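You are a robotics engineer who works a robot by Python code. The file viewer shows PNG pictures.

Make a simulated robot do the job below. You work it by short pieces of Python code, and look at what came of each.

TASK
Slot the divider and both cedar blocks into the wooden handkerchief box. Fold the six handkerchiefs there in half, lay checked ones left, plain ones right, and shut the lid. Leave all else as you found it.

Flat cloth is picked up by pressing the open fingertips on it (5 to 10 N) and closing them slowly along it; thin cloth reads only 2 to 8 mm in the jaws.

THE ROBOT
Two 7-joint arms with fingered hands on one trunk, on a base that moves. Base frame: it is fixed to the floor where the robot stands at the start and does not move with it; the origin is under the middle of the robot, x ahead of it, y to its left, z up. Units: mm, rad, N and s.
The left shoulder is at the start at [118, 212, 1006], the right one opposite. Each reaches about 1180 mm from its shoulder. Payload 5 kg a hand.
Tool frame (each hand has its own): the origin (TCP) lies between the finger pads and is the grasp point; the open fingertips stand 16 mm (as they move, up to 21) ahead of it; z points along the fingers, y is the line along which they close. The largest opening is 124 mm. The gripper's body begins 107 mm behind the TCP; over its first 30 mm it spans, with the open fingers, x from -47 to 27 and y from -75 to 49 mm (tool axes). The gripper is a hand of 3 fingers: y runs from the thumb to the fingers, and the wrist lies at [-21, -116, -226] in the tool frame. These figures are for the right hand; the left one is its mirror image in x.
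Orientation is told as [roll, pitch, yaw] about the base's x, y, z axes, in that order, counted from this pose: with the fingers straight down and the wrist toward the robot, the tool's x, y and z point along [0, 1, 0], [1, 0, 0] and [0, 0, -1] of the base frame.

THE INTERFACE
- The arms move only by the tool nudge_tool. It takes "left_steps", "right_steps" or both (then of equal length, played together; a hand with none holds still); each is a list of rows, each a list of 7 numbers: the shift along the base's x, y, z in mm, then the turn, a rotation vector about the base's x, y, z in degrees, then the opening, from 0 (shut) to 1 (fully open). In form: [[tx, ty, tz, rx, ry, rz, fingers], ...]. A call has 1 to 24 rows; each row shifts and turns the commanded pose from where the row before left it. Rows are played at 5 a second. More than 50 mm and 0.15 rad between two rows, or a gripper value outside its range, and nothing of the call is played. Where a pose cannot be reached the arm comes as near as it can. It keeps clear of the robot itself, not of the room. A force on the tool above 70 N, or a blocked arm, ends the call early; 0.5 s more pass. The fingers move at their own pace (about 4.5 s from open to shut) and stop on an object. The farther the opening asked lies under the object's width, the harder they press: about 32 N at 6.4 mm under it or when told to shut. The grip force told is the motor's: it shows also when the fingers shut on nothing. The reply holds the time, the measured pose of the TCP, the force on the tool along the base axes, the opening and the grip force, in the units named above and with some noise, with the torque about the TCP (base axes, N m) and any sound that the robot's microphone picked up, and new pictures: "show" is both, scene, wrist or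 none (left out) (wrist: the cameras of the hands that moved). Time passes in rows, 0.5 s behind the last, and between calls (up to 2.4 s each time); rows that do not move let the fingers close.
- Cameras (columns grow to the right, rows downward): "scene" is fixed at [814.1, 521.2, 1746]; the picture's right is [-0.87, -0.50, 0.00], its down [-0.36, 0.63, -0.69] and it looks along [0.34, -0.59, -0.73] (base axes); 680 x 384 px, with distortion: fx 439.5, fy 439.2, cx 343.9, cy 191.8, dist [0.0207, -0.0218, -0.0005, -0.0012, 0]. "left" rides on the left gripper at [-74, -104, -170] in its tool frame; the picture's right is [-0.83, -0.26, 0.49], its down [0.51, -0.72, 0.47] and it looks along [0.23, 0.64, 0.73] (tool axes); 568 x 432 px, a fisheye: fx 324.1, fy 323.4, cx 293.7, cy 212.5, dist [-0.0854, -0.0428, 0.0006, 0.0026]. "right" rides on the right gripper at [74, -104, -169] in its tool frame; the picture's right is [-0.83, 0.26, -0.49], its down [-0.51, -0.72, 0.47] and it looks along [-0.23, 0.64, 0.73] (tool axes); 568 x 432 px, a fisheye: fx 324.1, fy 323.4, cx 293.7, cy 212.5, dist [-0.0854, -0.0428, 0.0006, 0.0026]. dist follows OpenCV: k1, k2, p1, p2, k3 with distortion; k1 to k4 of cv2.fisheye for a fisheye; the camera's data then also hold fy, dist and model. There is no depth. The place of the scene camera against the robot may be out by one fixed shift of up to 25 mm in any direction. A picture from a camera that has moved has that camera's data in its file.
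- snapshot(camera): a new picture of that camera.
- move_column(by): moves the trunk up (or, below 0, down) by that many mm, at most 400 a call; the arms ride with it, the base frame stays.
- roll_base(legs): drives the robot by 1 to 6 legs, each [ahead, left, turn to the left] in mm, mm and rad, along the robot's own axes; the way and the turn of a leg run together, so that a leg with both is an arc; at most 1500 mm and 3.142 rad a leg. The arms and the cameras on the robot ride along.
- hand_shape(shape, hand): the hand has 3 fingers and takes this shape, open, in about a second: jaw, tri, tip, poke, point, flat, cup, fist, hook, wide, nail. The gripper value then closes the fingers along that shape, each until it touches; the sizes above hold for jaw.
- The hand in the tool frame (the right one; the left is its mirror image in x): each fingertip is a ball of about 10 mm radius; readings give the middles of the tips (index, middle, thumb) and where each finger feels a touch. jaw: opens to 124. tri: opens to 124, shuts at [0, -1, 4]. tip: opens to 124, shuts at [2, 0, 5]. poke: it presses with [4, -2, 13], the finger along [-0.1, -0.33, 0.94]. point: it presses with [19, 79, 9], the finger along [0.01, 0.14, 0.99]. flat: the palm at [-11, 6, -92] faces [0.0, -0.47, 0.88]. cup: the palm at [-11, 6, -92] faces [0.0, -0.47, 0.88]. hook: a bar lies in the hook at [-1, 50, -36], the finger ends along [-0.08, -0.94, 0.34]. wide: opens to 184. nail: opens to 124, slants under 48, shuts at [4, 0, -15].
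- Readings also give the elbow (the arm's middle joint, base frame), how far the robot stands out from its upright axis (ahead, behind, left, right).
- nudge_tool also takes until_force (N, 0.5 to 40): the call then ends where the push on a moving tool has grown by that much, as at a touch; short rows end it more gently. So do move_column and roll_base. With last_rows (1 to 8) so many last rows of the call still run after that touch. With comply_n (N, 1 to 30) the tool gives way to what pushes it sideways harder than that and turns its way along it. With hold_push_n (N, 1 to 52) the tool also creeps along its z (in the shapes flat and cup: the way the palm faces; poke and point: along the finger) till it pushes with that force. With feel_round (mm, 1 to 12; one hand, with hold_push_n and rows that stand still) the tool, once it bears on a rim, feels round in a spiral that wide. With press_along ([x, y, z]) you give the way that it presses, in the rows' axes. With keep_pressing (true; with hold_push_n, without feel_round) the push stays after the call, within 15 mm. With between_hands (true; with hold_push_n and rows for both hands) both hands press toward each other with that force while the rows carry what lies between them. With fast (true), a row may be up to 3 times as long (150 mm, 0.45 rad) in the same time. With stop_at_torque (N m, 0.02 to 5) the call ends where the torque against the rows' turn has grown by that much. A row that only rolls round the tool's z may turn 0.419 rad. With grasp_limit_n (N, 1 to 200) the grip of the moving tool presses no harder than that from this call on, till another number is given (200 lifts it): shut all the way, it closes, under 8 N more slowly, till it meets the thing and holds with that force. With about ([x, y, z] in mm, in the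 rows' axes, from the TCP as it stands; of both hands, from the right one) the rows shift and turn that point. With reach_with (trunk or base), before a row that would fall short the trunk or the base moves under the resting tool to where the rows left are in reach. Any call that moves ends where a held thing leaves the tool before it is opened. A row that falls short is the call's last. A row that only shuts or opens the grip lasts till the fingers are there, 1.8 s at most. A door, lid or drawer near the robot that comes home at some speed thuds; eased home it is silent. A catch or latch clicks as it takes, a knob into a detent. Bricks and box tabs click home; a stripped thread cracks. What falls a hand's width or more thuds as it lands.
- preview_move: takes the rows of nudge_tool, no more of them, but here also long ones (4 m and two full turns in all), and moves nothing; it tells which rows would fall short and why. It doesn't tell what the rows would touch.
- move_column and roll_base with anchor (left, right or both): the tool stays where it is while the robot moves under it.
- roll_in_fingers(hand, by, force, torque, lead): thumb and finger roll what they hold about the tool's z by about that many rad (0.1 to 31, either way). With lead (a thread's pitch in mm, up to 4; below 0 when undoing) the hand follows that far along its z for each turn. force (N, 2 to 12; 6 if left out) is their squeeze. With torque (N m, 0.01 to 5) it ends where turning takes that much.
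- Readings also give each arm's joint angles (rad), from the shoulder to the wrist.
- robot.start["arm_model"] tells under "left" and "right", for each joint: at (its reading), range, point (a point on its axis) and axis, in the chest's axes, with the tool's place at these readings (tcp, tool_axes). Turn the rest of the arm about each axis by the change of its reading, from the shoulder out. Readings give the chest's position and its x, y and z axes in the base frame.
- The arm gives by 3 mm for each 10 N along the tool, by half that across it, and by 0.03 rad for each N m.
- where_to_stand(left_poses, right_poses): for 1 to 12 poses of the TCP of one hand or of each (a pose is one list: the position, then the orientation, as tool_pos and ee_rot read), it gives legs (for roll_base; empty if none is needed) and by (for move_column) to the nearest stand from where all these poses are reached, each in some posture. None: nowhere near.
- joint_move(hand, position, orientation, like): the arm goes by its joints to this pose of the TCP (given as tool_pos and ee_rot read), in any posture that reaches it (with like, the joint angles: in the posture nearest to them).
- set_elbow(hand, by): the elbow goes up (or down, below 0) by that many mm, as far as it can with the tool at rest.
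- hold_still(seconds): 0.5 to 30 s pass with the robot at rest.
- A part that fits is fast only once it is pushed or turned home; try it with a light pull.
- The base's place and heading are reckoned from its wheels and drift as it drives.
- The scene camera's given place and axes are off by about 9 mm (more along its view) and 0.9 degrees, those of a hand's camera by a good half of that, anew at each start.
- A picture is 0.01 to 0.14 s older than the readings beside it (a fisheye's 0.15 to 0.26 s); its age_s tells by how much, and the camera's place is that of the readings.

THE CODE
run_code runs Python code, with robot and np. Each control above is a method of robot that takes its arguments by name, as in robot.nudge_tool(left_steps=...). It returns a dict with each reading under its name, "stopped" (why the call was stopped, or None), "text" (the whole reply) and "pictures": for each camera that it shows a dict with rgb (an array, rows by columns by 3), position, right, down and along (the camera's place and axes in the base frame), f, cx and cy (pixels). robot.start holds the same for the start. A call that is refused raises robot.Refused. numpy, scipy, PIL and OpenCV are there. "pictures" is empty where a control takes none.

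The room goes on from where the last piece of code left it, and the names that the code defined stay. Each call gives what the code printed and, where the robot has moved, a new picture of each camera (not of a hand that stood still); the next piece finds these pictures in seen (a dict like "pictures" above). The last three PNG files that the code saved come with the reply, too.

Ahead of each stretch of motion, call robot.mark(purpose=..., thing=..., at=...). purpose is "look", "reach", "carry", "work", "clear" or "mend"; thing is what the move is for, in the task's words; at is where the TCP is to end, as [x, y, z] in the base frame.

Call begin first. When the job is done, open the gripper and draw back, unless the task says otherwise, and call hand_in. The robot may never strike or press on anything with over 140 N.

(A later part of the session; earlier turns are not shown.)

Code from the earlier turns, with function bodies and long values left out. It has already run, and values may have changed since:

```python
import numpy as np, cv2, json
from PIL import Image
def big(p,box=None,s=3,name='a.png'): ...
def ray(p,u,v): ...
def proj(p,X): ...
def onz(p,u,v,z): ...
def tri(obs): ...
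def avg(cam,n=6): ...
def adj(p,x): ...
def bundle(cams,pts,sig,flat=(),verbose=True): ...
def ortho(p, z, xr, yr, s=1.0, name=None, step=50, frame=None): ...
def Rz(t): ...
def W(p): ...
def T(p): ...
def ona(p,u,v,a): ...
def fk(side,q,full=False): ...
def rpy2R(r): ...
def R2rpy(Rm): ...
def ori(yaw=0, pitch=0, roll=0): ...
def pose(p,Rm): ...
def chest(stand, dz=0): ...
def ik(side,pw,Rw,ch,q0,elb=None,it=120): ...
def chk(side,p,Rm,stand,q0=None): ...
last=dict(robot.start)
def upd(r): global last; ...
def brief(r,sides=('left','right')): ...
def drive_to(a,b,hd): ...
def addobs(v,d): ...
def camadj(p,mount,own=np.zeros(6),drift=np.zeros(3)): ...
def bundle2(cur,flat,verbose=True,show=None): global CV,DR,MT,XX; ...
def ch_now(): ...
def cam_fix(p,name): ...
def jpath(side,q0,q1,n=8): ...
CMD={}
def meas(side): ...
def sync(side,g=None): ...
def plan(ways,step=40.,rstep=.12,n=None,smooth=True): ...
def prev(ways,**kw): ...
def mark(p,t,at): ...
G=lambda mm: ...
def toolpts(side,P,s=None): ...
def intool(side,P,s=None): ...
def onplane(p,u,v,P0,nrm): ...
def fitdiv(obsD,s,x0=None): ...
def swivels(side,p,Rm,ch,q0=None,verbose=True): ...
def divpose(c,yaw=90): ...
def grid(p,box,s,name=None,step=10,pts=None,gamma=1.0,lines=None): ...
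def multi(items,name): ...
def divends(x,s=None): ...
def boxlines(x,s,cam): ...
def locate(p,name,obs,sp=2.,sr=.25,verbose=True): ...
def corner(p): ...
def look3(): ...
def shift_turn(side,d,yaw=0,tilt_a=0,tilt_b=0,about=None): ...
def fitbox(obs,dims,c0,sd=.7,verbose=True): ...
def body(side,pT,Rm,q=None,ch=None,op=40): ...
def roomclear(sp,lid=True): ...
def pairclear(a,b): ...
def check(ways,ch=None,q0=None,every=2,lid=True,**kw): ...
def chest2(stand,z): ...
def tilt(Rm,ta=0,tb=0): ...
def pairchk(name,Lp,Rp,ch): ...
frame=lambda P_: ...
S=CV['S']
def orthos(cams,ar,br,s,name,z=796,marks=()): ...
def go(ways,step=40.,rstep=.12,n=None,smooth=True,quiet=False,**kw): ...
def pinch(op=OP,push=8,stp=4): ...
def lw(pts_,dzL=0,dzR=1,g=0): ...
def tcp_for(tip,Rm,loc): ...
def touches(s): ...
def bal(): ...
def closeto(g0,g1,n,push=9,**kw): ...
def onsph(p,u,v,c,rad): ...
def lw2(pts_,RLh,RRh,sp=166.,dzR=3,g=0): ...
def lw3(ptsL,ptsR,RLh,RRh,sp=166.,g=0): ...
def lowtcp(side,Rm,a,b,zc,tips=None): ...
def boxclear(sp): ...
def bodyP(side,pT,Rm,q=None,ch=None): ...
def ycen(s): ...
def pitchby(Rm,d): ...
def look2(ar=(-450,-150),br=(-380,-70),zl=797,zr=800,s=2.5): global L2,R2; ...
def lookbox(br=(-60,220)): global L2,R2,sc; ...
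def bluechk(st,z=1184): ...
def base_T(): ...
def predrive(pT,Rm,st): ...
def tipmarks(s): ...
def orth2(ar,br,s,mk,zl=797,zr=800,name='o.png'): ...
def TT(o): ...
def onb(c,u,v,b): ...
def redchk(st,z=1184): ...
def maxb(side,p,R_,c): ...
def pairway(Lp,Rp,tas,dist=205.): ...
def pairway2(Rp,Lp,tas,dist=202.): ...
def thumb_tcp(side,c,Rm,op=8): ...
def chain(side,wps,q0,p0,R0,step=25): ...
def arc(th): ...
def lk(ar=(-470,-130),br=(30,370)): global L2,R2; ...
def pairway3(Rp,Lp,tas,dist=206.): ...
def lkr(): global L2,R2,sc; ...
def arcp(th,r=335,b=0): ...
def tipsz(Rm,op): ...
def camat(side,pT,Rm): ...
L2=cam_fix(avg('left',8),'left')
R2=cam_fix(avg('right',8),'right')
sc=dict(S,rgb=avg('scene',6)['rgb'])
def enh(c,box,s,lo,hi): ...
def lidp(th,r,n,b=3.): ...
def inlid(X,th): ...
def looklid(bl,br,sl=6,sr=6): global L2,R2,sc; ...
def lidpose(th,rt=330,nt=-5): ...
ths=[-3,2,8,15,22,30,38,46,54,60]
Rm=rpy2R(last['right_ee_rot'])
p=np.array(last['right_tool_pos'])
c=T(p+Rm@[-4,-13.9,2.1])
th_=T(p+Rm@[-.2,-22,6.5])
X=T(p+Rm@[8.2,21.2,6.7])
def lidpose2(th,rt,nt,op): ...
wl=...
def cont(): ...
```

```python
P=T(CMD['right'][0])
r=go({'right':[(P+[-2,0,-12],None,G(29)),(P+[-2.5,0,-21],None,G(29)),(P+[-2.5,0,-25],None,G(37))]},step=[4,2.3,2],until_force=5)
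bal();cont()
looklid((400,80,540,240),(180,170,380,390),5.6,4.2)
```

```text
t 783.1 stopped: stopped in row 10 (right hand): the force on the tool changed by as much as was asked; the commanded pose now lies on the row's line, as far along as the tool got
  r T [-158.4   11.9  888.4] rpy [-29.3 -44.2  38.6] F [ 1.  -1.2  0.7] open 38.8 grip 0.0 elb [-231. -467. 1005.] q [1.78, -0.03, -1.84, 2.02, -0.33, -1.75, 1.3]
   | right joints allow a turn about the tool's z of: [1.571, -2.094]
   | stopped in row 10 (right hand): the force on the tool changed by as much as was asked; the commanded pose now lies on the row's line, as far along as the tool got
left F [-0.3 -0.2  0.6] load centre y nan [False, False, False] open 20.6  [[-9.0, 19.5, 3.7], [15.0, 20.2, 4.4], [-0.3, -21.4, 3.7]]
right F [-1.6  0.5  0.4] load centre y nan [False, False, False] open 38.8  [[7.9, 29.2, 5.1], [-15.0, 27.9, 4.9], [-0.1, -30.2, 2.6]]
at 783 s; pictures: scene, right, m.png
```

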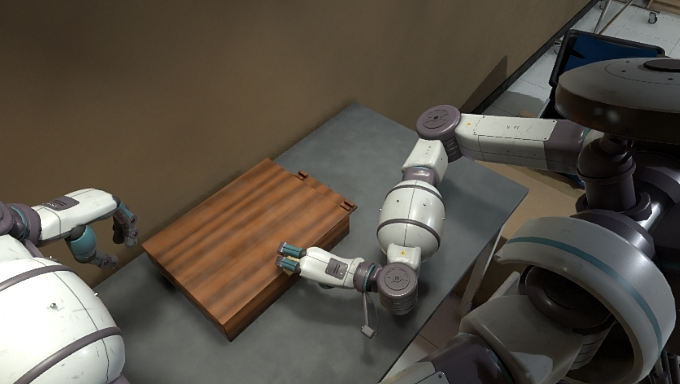

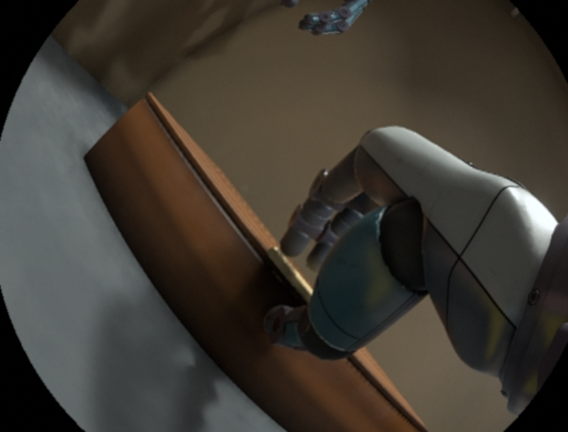

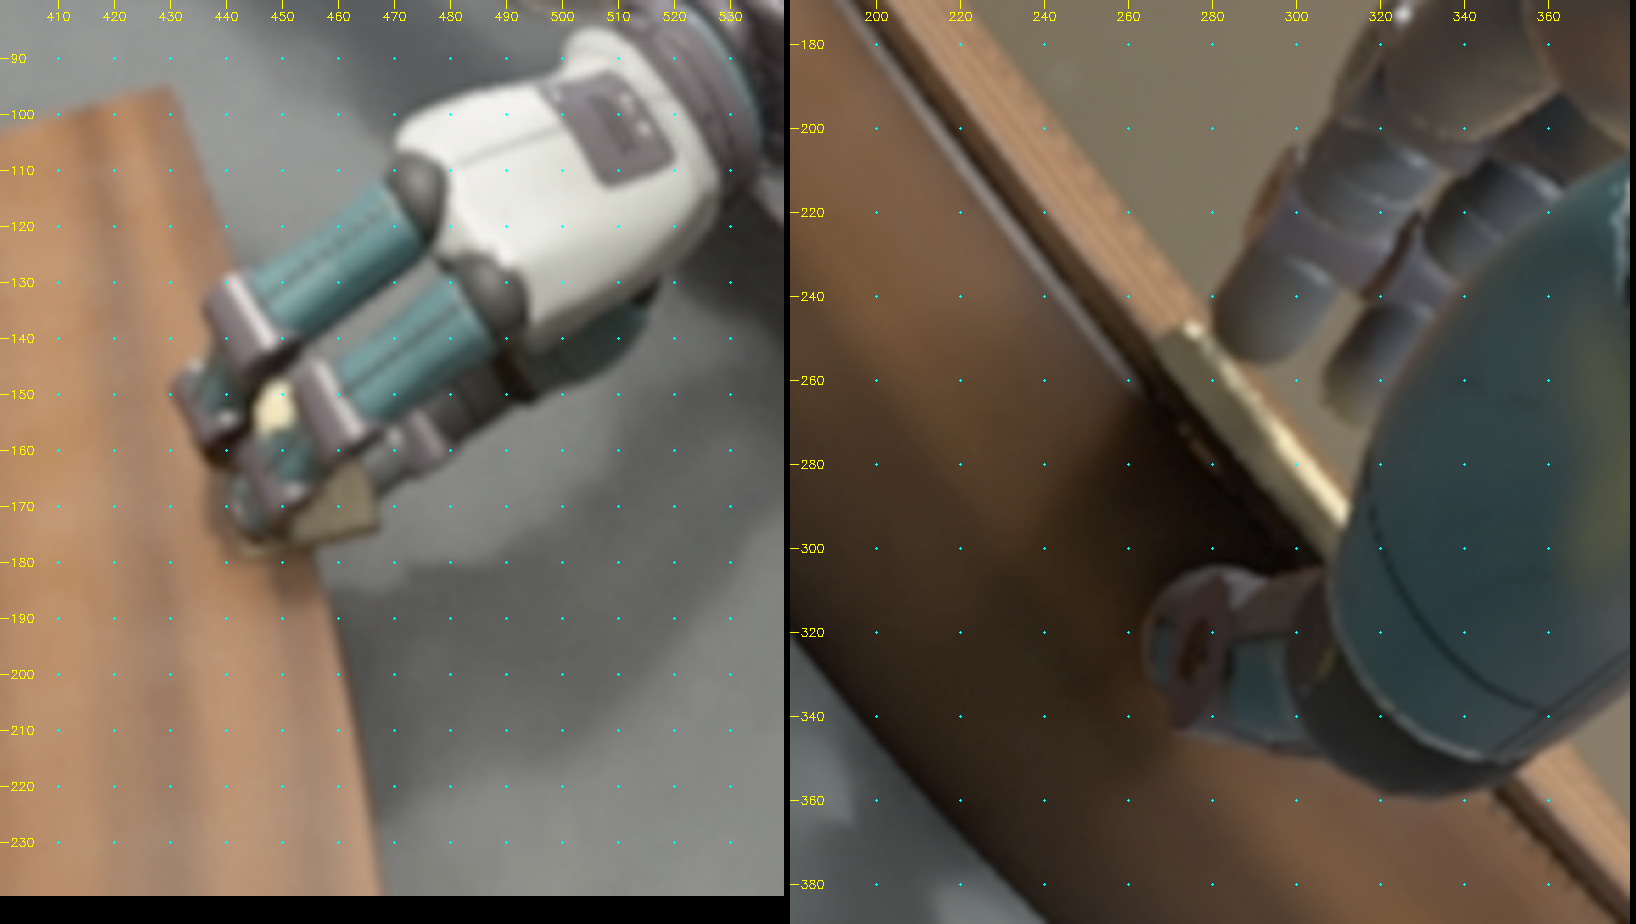

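```python
P=T(CMD['right'][0]);Rm=CMD['right'][1]
w={'right':[(P+[-35,-3,2],None,G(55)),([-250,-70,945],tilt(ori(35),0,-48),1.)],'left':[(None,None,G(55)),([-50,272,1115],None,1.)]}
check(w,step=[12,22],every=3,lid=False)
mark('clear','lid of the handkerchief box',[-250,-70,945])
r=go(w,step=[12,18])
L2=cam_fix(avg('left',8),'left');R2=cam_fix(avg('right',8),'right');sc=dict(S,rgb=avg('scene',6)['rgb'])
multi([(R2,(60,60,400,432),2.7,dict(step=40,gamma=.7)),(L2,(270,60,520,340),3.3,dict(step=40,gamma=.7))],'m.png')
multi([(sc,(130,145,370,355),5,dict(step=20,gamma=.8))],'o.png')
```

```text
0 (211, 19, 10) l e0 elb[-466, 390, 1176] {'left': (33, 14)} | r e0 elb[-232, -463, 1002] {}
3 (197, 19, 10) l e0 elb[-467, 391, 1176] {'left': (33, 14)} | r e0 elb[-232, -459, 1000] {}
6 (199, 19, 10) l e0 elb[-481, 396, 1177] {'left': (31, 14)} | r e0 elb[-226, -487, 1018] {}
8 (216, 19, 10) l e0 elb[-497, 401, 1178] {'left': (29, 14)} | r e0 elb[-221, -519, 1037] {}
t 786.3 stopped: None
  r T [-249.8  -70.5  945.5] rpy [-32.3 -37.6  46.2] F [ 0.9 -1.   0.9] open 118.6 grip 0.0 elb [-274. -534.  923.] q [1.58, 0.12, -1.65, 2.38, -0.38, -1.81, 0.86]
  l T [ -50.3  270.  1113.5] rpy [  0.3  -5.5 -67.5] F [-0.3  0.3 -0.6] open 123.0 grip 0.1 elb [-501.  403. 1177.] q [1.98, 1.43, -1.08, 1.44, 2.15, -1.53, -0.99]
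   | left joints allow a turn about the tool's z of: [0.873, -2.443]
   | right joints allow a turn about the tool's z of: [1.745, -4.014]
at 786 s; pictures: scene, right, left, m.png, o.png
```

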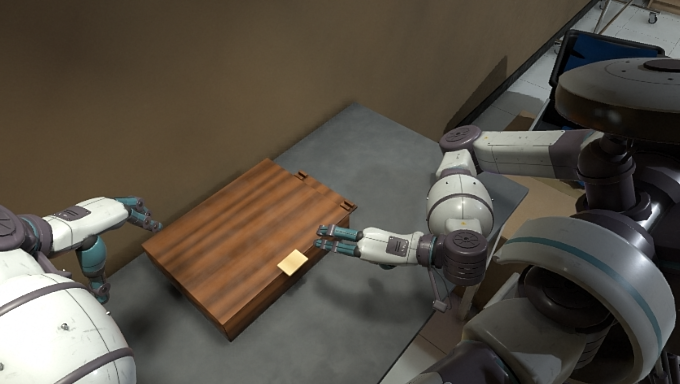

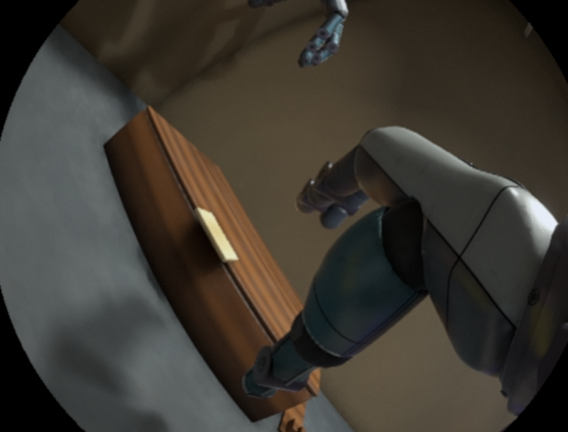

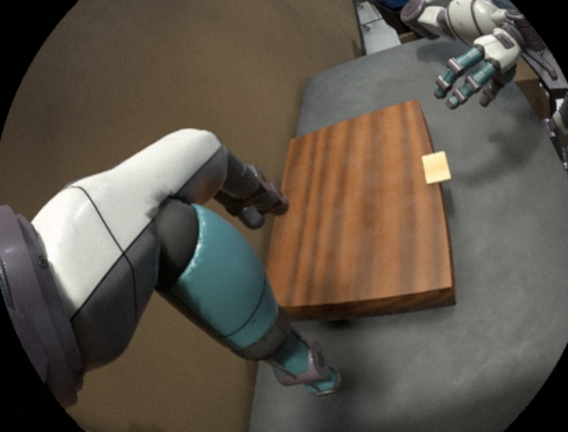

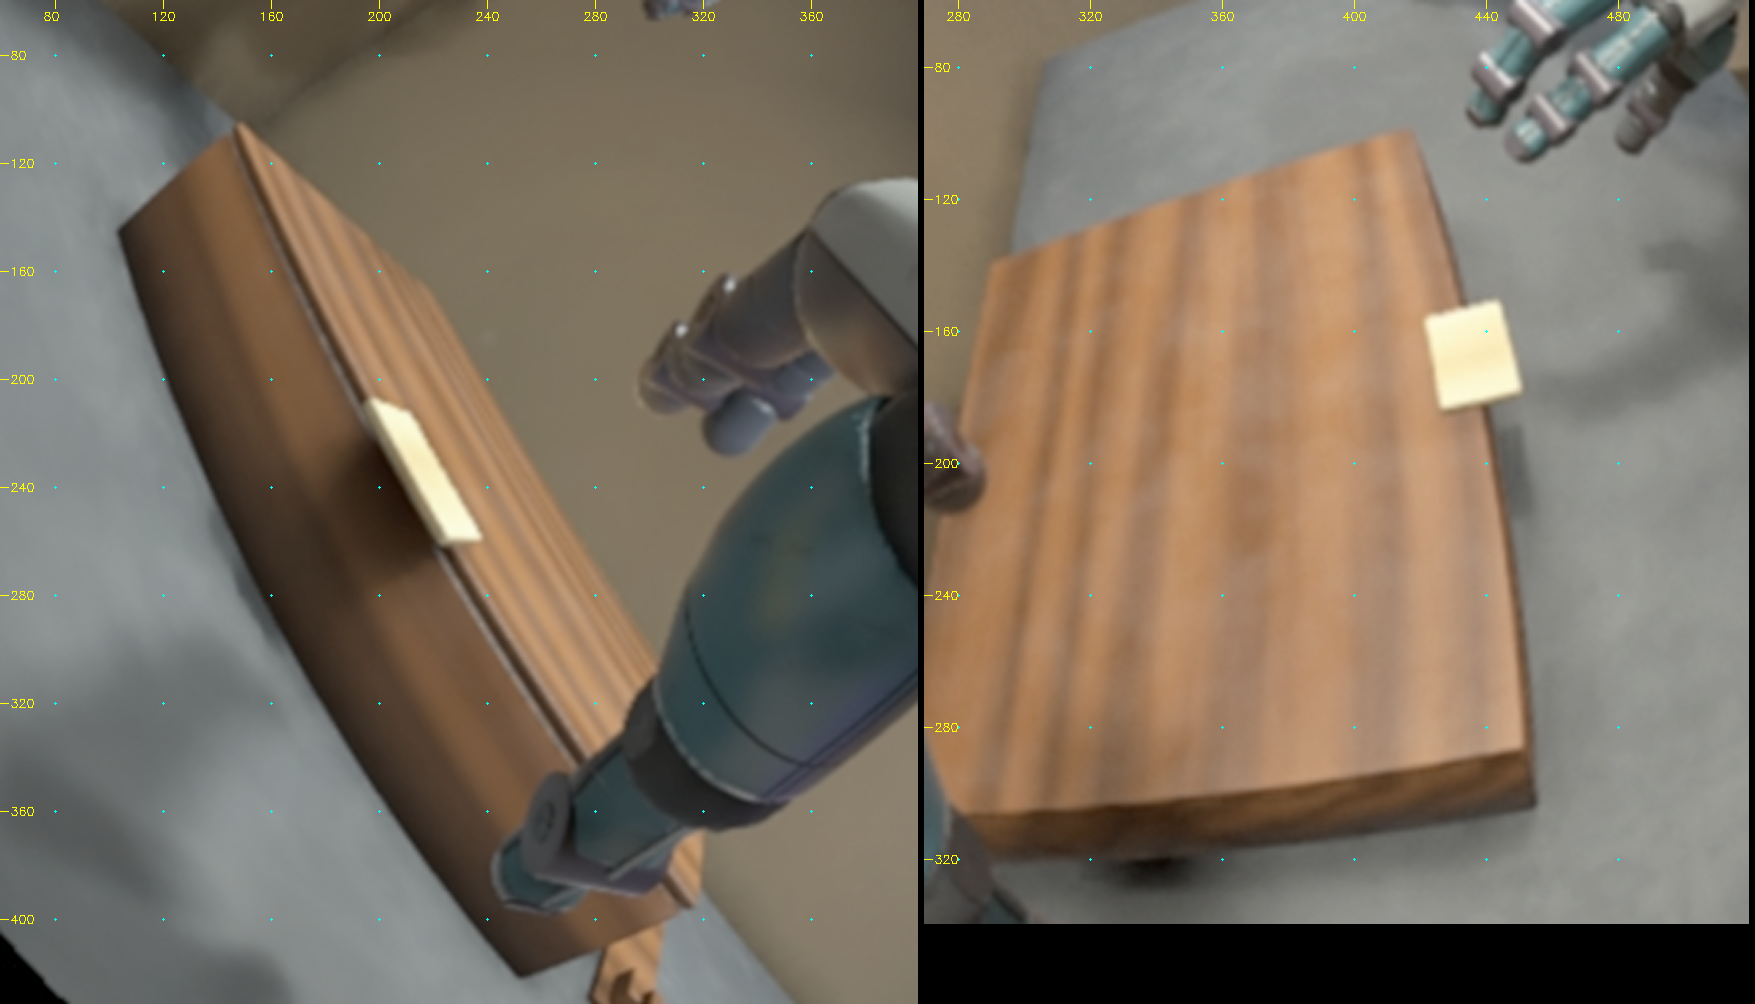

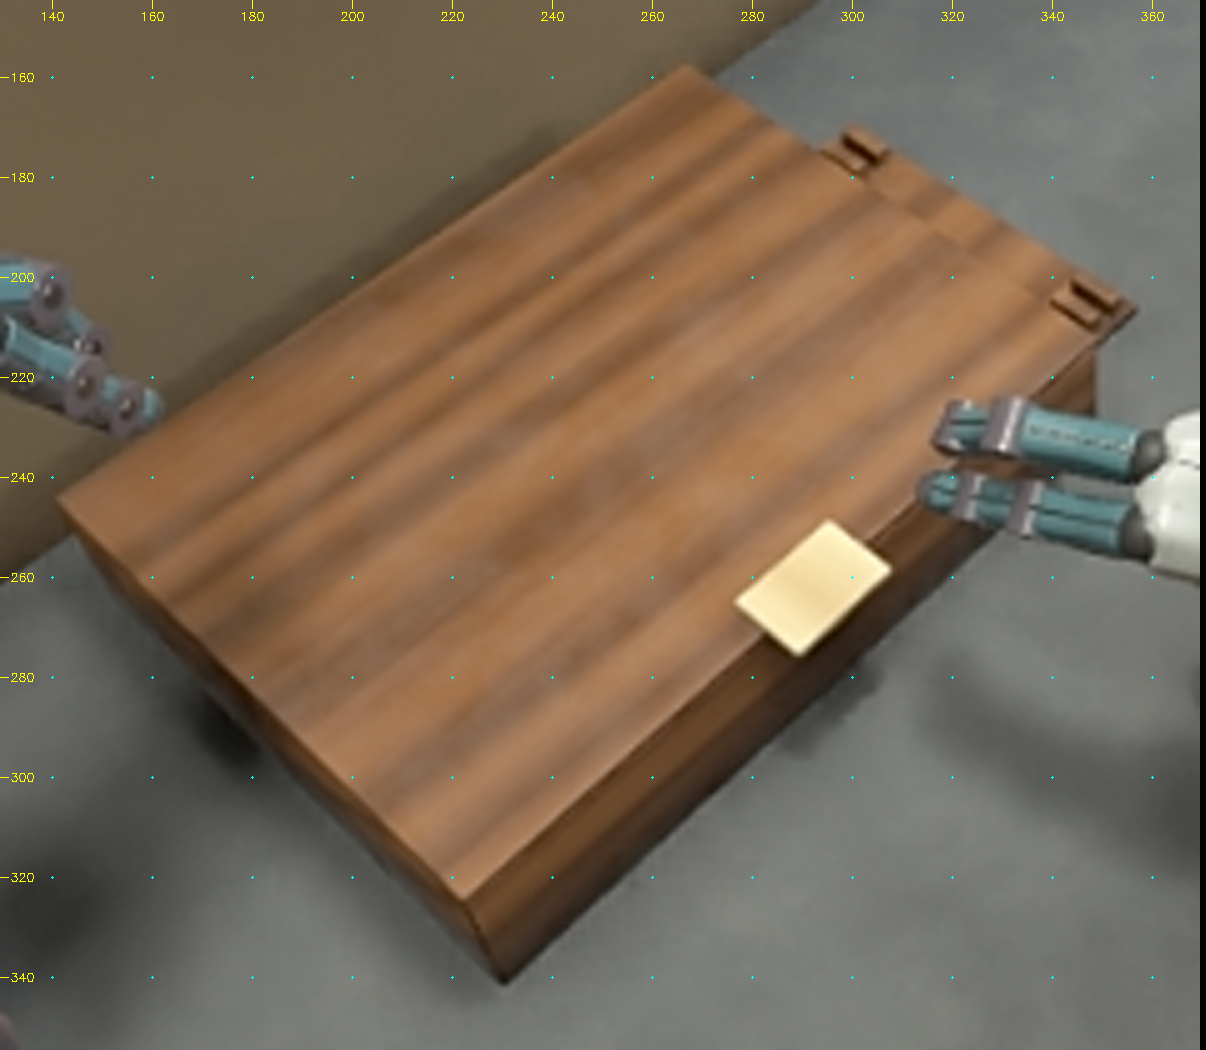

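```python
a=robot.start['pictures']['scene']['rgb'];b=sc['rgb']
Image.fromarray(np.vstack([cv2.resize(np.asarray(x,np.uint8),None,fx=1.8,fy=1.8,interpolation=cv2.INTER_CUBIC) for x in (a,b)])).save('p.png')
multi([(R2,(130,90,200,190),9,dict(step=20,gamma=.7)),(R2,(270,340,340,432),9,dict(step=20,gamma=.7))],'m.png')
```

```text
at 786 s; pictures: p.png, m.png
```

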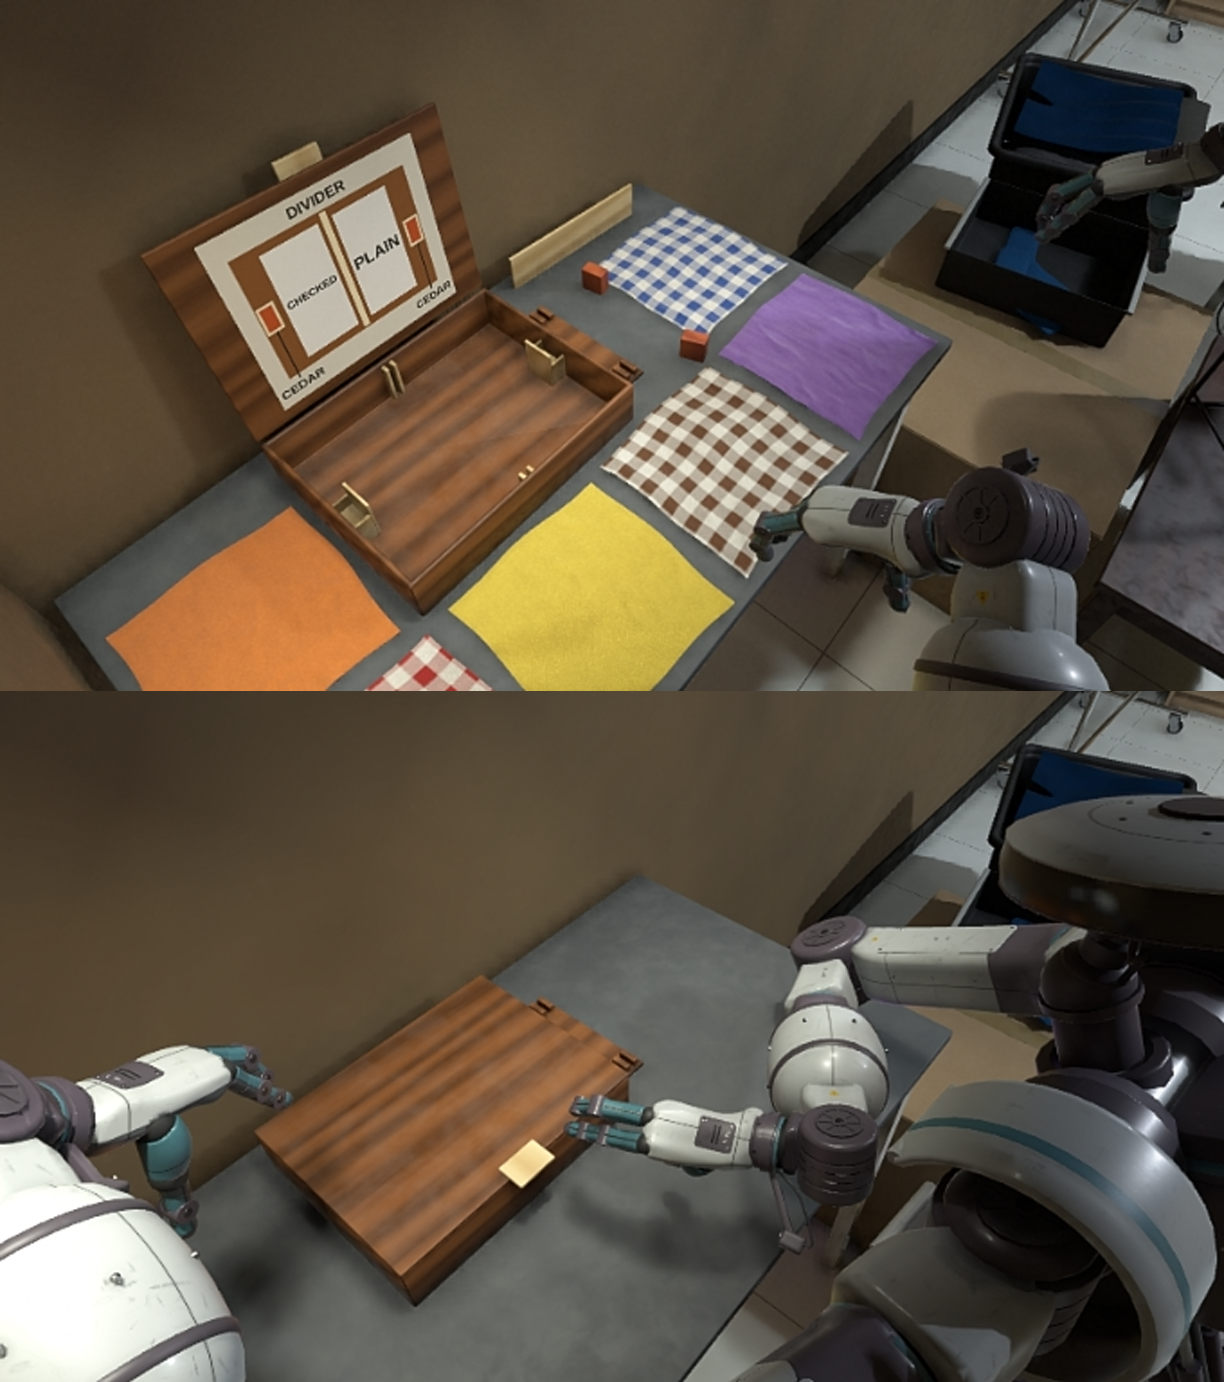

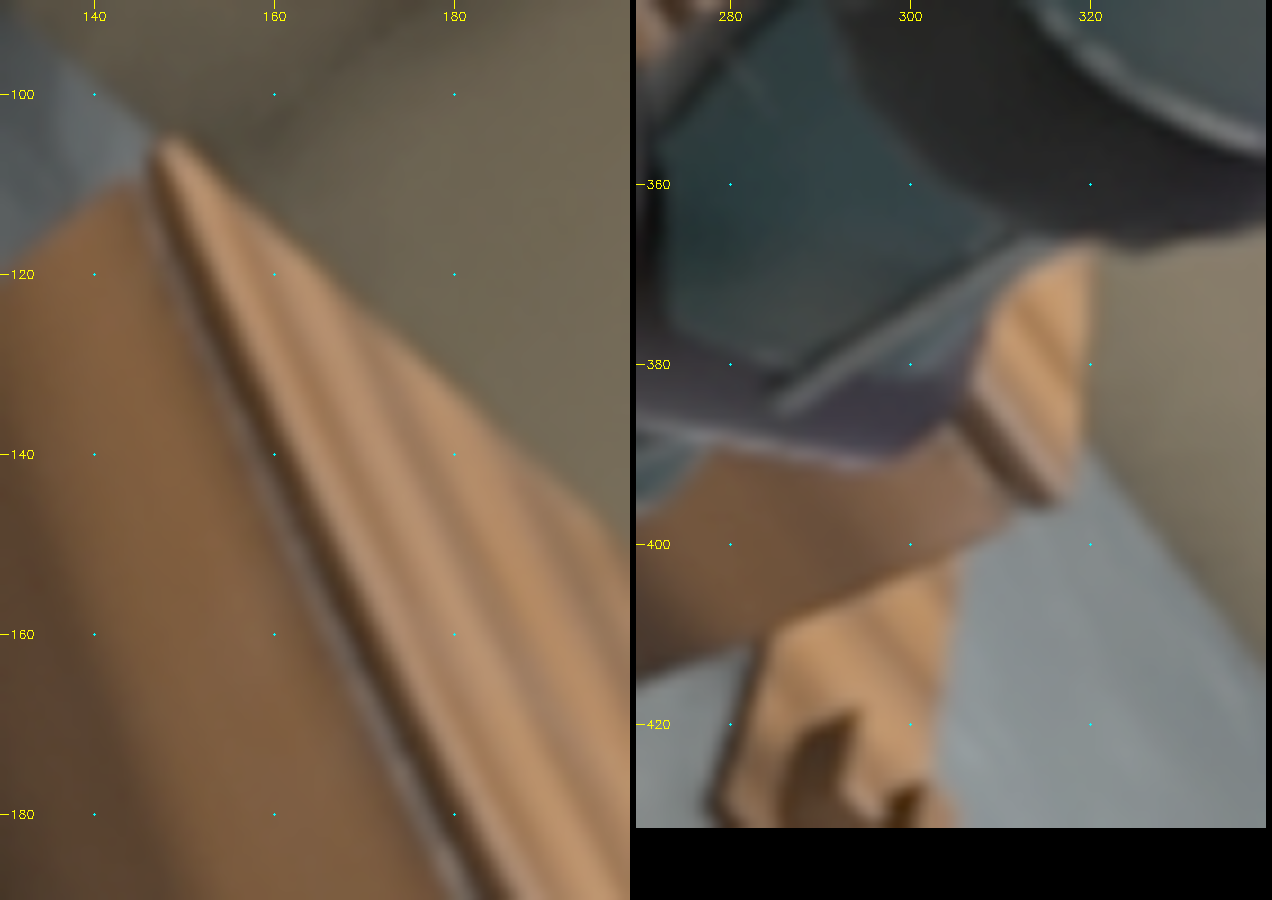

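Request:
hand_in()

```text
Handed in.
```

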